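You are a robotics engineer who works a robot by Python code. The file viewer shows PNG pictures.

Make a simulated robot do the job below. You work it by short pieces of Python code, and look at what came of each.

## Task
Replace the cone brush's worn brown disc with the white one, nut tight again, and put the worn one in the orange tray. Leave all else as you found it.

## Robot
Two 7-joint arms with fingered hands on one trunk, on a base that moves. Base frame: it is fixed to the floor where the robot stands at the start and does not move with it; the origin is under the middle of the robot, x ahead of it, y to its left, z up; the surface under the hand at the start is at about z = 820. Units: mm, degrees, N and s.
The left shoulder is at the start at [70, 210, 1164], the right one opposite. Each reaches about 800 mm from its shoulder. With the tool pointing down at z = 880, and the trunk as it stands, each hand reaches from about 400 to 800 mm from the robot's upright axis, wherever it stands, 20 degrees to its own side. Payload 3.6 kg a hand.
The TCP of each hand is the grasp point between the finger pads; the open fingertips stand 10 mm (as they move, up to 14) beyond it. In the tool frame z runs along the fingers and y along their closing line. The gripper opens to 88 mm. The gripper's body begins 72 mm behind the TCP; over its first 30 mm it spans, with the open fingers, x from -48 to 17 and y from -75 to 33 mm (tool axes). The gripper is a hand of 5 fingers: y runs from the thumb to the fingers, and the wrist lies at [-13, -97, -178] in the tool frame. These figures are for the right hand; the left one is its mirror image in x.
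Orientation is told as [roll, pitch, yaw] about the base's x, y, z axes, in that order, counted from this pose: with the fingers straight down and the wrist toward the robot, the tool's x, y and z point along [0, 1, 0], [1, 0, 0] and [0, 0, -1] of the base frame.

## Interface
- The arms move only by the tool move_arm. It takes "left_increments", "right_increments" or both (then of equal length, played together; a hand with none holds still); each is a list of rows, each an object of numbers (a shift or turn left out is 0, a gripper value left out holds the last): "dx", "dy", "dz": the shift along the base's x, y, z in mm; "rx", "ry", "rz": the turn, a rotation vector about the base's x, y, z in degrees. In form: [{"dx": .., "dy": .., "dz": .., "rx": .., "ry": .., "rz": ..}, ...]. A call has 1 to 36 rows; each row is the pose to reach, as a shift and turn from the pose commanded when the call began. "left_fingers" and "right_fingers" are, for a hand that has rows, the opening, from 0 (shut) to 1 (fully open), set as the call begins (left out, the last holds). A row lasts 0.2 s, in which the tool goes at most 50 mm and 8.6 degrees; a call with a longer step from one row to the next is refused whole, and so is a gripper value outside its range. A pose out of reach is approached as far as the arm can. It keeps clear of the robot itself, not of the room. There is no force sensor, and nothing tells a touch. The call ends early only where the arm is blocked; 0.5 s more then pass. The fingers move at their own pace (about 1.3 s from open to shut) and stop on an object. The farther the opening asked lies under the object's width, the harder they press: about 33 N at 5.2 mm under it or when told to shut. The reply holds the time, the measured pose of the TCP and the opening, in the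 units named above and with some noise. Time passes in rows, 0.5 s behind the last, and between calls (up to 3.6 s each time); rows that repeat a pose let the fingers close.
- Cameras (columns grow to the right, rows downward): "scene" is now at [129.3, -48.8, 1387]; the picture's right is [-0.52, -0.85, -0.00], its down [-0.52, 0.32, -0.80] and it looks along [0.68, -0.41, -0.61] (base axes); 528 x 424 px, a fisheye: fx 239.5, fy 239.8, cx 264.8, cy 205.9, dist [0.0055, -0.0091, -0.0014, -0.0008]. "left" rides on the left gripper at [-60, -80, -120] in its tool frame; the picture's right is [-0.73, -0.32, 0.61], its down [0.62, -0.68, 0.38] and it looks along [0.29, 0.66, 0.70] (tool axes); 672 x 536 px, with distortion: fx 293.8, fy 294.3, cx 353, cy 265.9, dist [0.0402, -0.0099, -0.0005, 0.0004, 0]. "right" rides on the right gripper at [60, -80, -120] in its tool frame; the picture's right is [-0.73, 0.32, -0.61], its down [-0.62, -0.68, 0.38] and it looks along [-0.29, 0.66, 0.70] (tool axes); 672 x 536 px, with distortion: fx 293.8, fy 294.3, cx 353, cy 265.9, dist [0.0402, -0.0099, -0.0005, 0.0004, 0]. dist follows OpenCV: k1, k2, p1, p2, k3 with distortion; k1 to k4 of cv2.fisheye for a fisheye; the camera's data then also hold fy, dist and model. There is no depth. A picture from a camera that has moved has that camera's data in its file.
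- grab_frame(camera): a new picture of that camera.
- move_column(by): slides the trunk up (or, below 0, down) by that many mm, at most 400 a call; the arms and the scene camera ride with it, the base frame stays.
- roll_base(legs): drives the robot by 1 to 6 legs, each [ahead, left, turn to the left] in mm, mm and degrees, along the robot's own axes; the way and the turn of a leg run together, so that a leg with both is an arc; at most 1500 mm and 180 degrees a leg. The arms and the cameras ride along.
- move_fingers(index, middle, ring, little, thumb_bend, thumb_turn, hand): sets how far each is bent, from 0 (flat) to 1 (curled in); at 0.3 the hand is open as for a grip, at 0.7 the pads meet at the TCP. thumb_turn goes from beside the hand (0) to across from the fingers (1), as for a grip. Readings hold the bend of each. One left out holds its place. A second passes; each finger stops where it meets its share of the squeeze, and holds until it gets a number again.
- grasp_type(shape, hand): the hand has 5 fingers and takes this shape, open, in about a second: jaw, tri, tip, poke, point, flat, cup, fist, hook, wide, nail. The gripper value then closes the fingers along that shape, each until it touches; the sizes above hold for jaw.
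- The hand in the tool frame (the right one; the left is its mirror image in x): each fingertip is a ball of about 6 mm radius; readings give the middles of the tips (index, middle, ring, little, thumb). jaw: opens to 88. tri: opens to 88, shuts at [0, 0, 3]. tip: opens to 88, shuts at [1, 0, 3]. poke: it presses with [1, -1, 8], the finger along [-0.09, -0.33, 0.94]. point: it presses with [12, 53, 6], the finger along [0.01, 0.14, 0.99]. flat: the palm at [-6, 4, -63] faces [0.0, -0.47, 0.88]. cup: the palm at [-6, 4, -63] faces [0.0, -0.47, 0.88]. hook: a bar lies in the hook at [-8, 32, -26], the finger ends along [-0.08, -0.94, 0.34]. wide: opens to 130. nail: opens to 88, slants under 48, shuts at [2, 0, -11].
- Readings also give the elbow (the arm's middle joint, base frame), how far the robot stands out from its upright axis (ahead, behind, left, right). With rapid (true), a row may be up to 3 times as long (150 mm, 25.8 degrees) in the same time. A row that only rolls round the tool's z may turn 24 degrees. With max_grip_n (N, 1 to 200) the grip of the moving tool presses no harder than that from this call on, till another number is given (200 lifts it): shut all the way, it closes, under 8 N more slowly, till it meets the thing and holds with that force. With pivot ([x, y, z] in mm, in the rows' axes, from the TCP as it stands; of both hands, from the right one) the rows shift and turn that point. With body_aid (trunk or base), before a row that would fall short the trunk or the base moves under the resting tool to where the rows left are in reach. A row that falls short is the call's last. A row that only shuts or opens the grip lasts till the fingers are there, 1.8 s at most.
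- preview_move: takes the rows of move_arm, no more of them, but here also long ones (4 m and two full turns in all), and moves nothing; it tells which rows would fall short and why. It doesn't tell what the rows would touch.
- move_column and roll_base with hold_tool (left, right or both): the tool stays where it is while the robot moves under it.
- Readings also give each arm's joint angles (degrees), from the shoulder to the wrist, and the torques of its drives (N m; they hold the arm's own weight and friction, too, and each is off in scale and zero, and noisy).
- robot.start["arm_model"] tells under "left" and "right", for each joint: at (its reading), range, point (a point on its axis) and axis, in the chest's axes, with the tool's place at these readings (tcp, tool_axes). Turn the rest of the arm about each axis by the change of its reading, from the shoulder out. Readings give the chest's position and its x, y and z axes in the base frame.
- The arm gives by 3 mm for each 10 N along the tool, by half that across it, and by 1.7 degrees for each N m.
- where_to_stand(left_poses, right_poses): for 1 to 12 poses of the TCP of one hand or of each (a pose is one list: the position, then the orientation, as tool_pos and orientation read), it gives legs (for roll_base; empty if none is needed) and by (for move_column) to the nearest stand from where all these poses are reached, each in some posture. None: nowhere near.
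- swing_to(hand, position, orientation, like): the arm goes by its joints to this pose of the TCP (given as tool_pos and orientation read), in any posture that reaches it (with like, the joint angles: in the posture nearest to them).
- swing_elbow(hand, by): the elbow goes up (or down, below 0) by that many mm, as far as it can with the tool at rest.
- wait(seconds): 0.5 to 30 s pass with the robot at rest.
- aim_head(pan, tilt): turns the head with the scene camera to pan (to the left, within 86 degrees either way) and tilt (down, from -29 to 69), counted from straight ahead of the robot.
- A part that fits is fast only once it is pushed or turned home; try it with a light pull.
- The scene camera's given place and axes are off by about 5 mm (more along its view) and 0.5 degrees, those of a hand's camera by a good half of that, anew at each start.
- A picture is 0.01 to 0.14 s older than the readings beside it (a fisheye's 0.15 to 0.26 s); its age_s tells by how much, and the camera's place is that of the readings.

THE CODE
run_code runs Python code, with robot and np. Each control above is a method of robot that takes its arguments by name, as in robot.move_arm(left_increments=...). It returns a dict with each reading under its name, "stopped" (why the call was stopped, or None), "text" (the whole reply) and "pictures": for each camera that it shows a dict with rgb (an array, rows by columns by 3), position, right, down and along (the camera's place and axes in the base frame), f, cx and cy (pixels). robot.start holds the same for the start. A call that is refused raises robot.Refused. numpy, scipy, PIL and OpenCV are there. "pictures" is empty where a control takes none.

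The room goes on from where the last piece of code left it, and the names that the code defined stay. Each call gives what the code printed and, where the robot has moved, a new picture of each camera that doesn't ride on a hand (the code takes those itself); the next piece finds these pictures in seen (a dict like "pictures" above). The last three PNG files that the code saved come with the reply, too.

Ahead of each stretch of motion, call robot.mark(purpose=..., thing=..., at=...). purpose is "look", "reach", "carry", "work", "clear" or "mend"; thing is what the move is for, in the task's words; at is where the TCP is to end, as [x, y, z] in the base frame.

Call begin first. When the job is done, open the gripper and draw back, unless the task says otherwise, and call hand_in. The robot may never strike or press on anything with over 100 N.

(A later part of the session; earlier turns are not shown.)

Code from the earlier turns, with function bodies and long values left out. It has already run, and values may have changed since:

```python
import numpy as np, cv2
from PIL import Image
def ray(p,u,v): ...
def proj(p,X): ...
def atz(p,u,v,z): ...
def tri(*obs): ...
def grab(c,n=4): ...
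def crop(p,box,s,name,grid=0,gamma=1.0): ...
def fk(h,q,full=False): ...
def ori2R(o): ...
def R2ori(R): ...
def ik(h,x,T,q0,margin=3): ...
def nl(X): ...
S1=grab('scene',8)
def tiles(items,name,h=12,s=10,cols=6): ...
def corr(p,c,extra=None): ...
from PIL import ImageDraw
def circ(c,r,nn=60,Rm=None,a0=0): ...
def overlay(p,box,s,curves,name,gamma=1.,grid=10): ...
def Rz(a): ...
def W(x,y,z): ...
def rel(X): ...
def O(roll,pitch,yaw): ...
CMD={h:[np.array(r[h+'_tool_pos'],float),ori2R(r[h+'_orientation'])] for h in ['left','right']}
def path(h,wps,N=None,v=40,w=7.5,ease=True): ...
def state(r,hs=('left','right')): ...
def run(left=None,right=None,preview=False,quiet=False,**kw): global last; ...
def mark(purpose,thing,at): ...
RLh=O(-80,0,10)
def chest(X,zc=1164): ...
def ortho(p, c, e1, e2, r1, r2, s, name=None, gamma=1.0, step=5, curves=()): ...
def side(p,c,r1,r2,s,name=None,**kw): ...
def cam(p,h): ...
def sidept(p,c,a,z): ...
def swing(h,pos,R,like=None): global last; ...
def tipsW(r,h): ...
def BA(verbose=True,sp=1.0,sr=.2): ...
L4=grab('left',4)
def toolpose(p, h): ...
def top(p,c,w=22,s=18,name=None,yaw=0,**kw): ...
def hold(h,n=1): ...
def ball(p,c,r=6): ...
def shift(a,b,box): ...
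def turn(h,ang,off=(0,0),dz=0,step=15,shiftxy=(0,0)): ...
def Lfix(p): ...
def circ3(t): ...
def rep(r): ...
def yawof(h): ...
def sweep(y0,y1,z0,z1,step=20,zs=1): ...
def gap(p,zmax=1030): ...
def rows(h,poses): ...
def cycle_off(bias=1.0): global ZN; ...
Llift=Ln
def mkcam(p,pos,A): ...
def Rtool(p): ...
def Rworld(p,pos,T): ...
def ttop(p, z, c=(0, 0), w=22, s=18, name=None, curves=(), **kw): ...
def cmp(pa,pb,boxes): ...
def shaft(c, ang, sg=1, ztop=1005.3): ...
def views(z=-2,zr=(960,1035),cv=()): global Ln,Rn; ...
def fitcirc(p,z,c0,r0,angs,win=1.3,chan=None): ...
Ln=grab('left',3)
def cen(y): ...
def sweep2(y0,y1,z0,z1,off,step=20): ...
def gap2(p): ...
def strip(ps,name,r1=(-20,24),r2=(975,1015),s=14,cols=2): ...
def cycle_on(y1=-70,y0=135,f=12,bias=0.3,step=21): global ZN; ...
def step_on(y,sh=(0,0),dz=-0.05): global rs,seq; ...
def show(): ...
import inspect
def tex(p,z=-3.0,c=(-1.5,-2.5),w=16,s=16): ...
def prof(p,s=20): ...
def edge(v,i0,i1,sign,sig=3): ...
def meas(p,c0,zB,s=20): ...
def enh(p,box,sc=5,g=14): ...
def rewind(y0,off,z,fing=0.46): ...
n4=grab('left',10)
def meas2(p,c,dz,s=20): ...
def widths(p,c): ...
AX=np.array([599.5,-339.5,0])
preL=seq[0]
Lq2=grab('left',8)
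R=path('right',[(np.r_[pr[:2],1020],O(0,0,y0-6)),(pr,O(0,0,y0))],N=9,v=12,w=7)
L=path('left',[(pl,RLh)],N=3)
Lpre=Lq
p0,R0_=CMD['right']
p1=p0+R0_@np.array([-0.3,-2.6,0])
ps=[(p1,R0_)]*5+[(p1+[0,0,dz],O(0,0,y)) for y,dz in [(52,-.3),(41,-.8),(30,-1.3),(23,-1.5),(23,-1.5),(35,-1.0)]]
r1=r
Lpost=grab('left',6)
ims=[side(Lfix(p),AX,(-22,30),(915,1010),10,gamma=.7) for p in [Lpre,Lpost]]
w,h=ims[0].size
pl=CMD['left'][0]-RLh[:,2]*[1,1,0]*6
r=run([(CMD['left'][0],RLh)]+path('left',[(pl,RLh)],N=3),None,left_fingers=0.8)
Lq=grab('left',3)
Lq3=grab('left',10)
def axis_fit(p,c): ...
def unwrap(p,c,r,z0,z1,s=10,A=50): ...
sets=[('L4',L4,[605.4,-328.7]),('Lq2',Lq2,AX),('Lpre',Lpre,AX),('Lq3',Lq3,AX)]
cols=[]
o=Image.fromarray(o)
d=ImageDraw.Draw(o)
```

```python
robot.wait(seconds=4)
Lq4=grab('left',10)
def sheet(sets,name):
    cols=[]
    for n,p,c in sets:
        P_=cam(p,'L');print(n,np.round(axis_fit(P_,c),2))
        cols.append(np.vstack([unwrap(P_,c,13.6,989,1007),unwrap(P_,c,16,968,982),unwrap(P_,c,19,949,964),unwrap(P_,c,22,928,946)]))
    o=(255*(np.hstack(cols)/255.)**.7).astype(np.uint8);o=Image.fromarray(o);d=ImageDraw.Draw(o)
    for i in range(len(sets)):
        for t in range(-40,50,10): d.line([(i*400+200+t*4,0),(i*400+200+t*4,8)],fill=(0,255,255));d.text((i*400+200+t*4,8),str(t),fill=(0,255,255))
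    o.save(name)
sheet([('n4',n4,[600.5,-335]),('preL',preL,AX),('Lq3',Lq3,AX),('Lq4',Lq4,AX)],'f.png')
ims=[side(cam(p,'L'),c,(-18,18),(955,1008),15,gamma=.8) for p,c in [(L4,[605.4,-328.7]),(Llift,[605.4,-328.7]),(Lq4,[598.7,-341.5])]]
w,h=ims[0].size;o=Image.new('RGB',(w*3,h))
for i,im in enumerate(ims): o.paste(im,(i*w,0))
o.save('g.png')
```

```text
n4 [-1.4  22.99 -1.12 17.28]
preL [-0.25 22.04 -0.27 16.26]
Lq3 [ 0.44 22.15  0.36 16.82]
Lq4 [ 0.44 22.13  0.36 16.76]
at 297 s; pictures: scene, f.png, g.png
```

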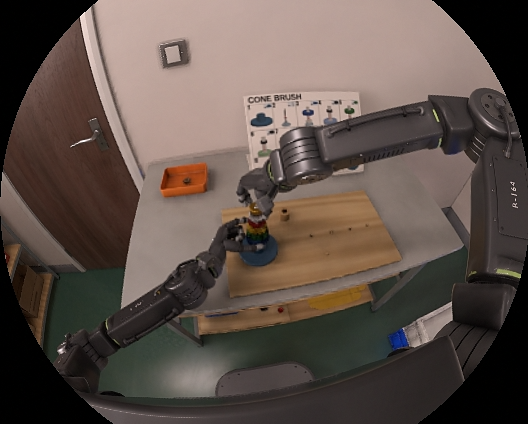

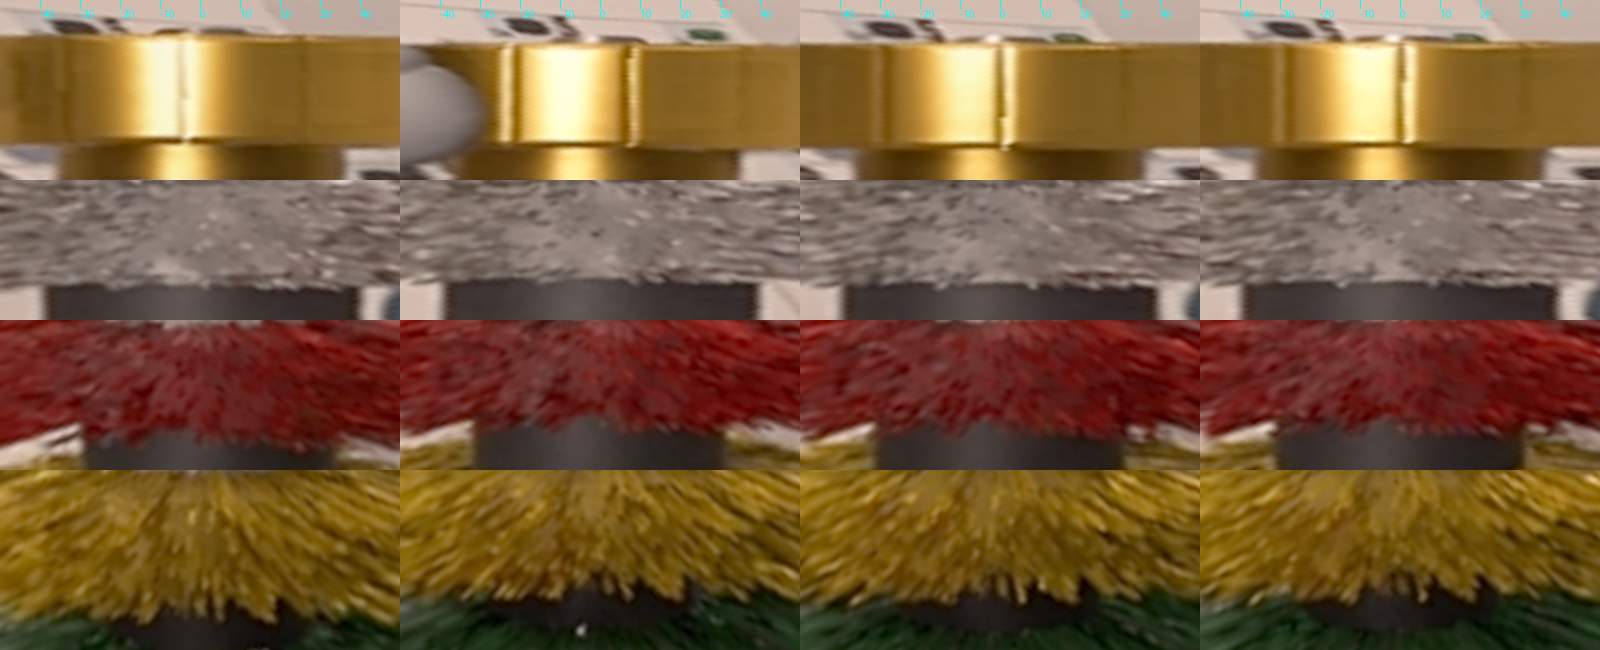

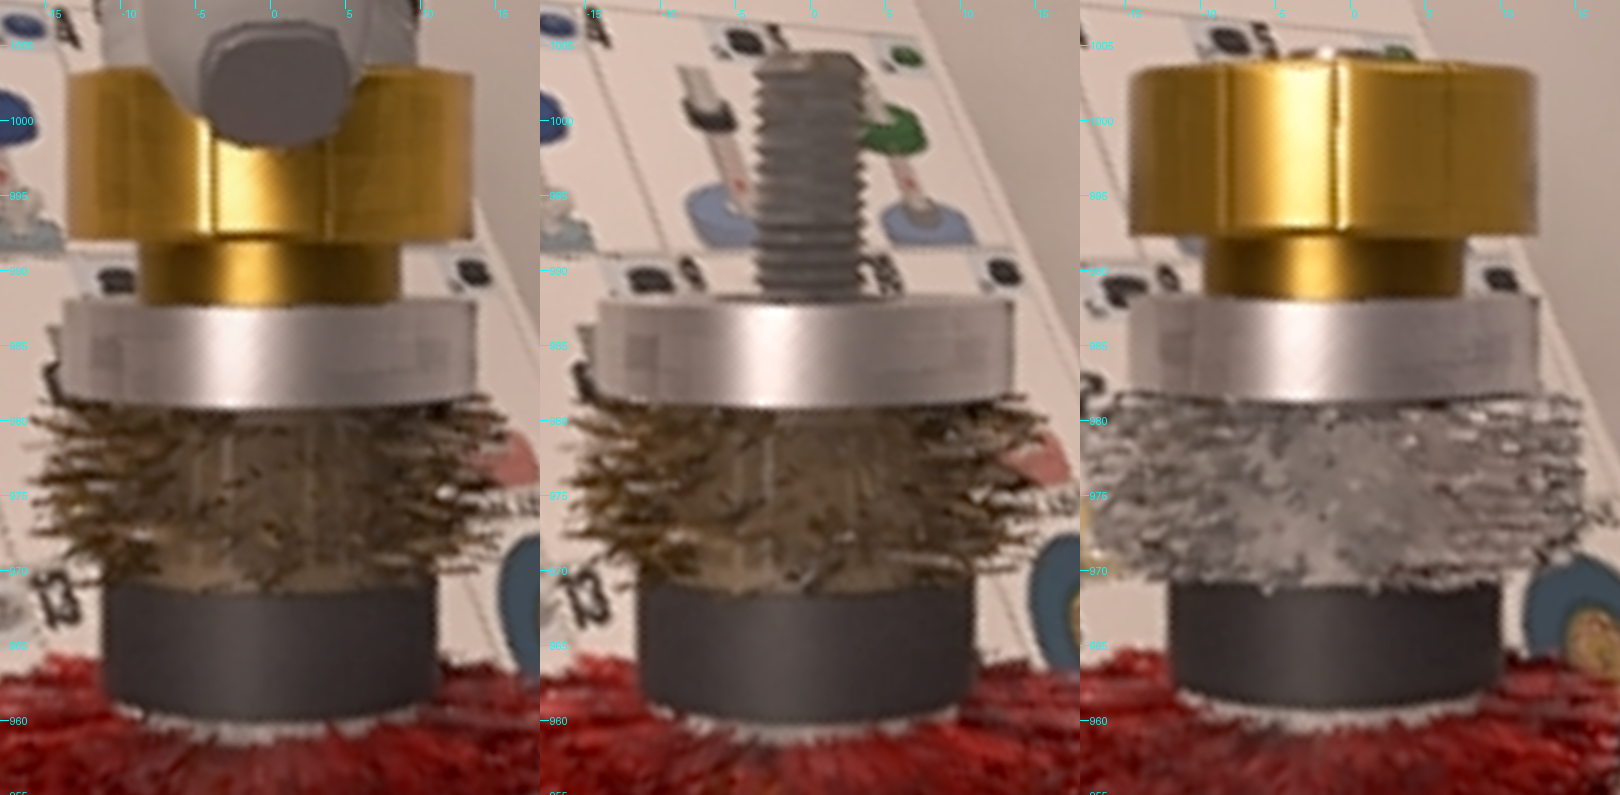

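```python
pr,Rr=CMD['right'];pl=CMD['left'][0];zt=RLh[:,2]
er=W(400,-200,1100);el=pl-zt*120+[0,0,45]
R=path('right',[(pr+[0,0,40],None),(pr+[-8,-8,62],None),(er,None)],v=26)
L=path('left',[(pl-zt*45,None),(el,None)],N=len(R))
print(er,el,len(R))
run(L,R,preview=True)
```

```text
Traceback (most recent call last):
  File "code122", line 3, in <module>
    R=path('right',[(pr+[0,0,40],None),(pr+[-8,-8,62],None),(er,None)],v=26)
  File "code11", line 17, in path
    f=PchipInterpolator(t,np.array(ps)) if len(ps)>2 else (lambda s: ps[0]+(ps[1]-ps[0])*s/T)
                          ~~~~~~~~^^^^
ValueError: setting an array element with a sequence. The requested array has an inhomogeneous shape after 1 dimensions. The detected shape was (4,) + inhomogeneous part.
at 297 s; pictures: none, as the robot has not moved
```

```python
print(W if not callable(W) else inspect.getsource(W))
pr,Rr=CMD['right'];pl=CMD['left'][0];zt=RLh[:,2]
h=np.radians(-24.5);Wb=lambda x,y,z:np.array([194.4+x*np.cos(h)-y*np.sin(h),-97+x*np.sin(h)+y*np.cos(h),z])
er=Wb(440,-190,1090);el=pl-zt*120+[0,0,45]
R=path('right',[(pr+[0,0,40],None),(pr+[-6,-8,62],None),(er,None)],v=26)
L=path('left',[(pl-zt*45,None),(el,None)],N=len(R))
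print(er,el,len(R));print([np.round(p) for p,_ in R])
run(L,R,preview=True)
```

```text
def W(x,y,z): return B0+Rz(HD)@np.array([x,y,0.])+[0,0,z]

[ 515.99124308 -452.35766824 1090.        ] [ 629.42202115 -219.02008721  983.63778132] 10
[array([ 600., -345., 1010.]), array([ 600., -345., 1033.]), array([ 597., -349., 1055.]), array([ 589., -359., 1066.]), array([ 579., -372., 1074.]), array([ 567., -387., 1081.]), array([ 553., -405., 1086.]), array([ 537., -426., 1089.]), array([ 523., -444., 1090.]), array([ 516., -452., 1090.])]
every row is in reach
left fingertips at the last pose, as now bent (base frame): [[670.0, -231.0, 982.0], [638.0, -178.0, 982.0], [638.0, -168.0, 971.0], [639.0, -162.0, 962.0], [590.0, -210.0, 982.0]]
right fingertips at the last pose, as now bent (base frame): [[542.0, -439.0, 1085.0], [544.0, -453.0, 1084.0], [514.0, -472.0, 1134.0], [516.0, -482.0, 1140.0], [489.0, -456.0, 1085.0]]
at 297 s; pictures: scene
```

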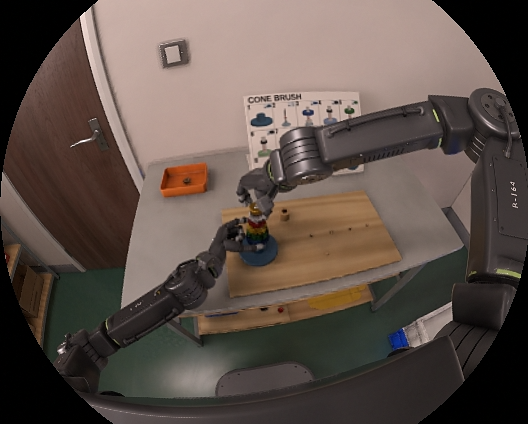

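```python
mark('clear','cone brush and nut',er)
r=run(L,R,right_fingers=0.6)
S=grab('scene',4);Lz=grab('left',4)
o=Image.new('RGB',(1600,800))
for i,p in enumerate([S1,S]): o.paste(Image.fromarray(p['rgb']).crop((150,90,410,320)).resize((800,708),Image.BICUBIC),(800*i,0))
o.save('fin.png')
Image.fromarray(np.clip(Lz['rgb']*1.3,0,255).astype(np.uint8)).resize((1344,1072),Image.BICUBIC).save('l.png')
```

```text
left pos [630.3, -220.8, 980.7] ori [-79.8, -0.1, -14.3] err [ 0.9 -1.8 -2.9] [ 0.2 -0.1  0.2] open 68.7 
   q [23.1, 61.1, -51.9, 130.8, -11.3, -18.5, 150.0] tq [4.75, 8.43, 2.8, 3.31, -0.19, 0.78, 0.3] 
   tips [[0.1, 40.6, 2.5], [6.9, -2.4, -39.9], [19.2, -5.9, -46.1], [30.7, -7.5, -52.4], [-0.3, -42.1, 2.1]] [0.38, 0.93, 0.95, 0.96, 0.38, 0.99]
right pos [517.0, -449.3, 1087.2] ori [0.1, -0.2, 10.3] err [ 1.   3.1 -2.8] [ 0.1 -0.2 -0.2] open 52.6 
   q [135.8, 65.8, -121.5, 128.0, 94.3, -54.2, 27.4] tq [7.85, -5.88, 4.97, -1.86, -0.04, 0.23, -0.03] 
   tips [[6.6, 31.5, 2.2], [-6.4, 31.9, 3.3], [-20.6, -5.8, -45.5], [-31.6, -6.1, -51.8], [0.1, -33.2, 2.7]] [0.46, 0.46, 0.95, 0.96, 0.47, 1.0]
at 300 s; pictures: scene, fin.png, l.png
```

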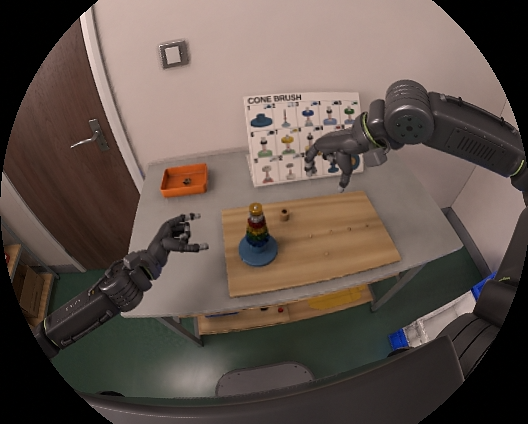

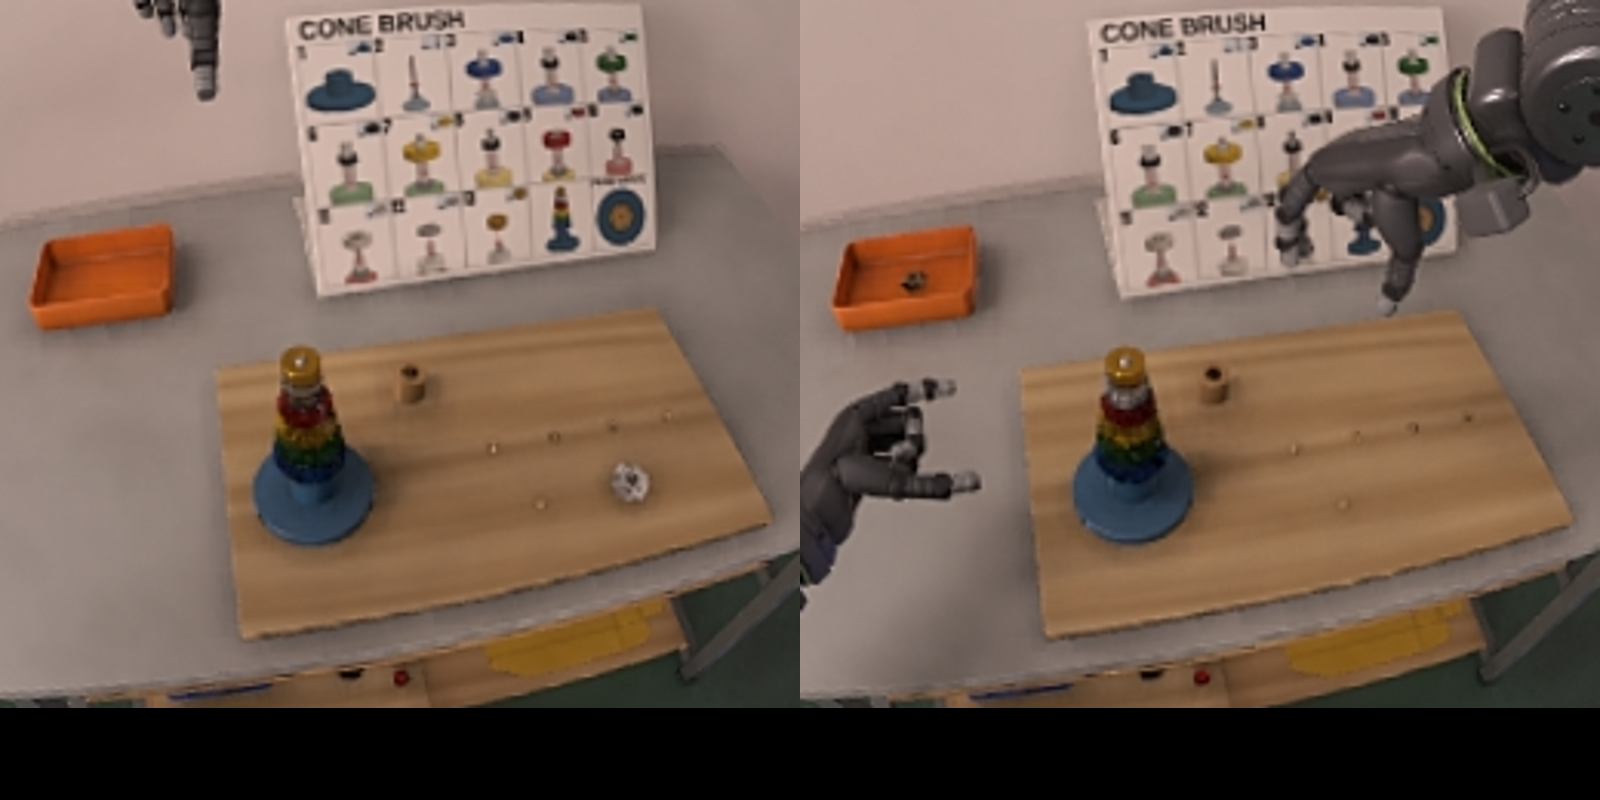

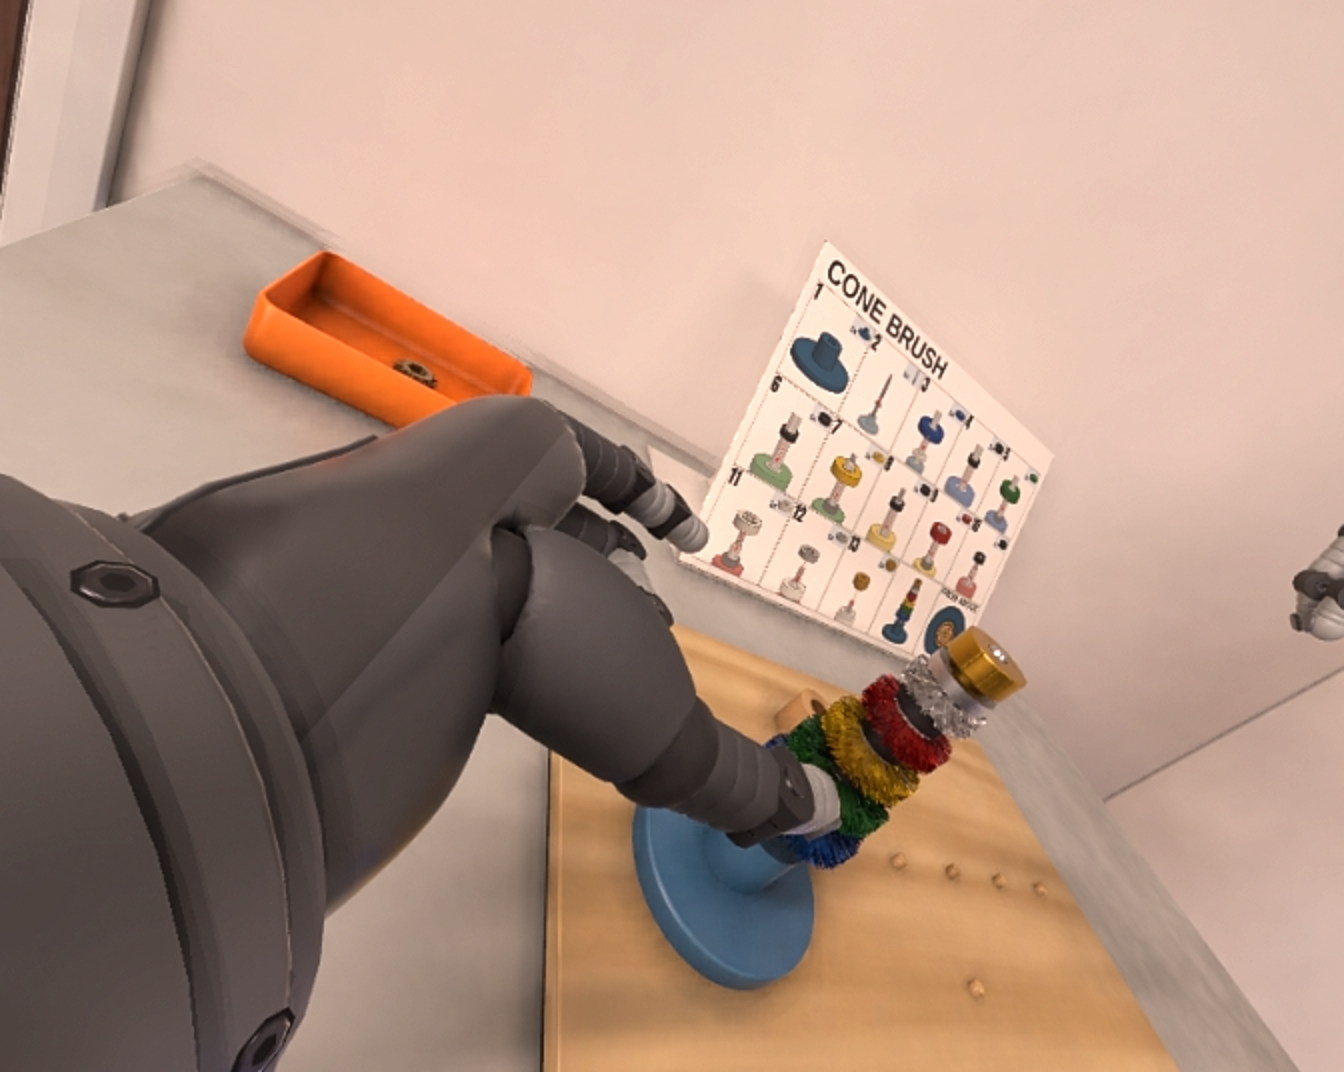

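Request:
hand_in()

```text
Handed in.
```

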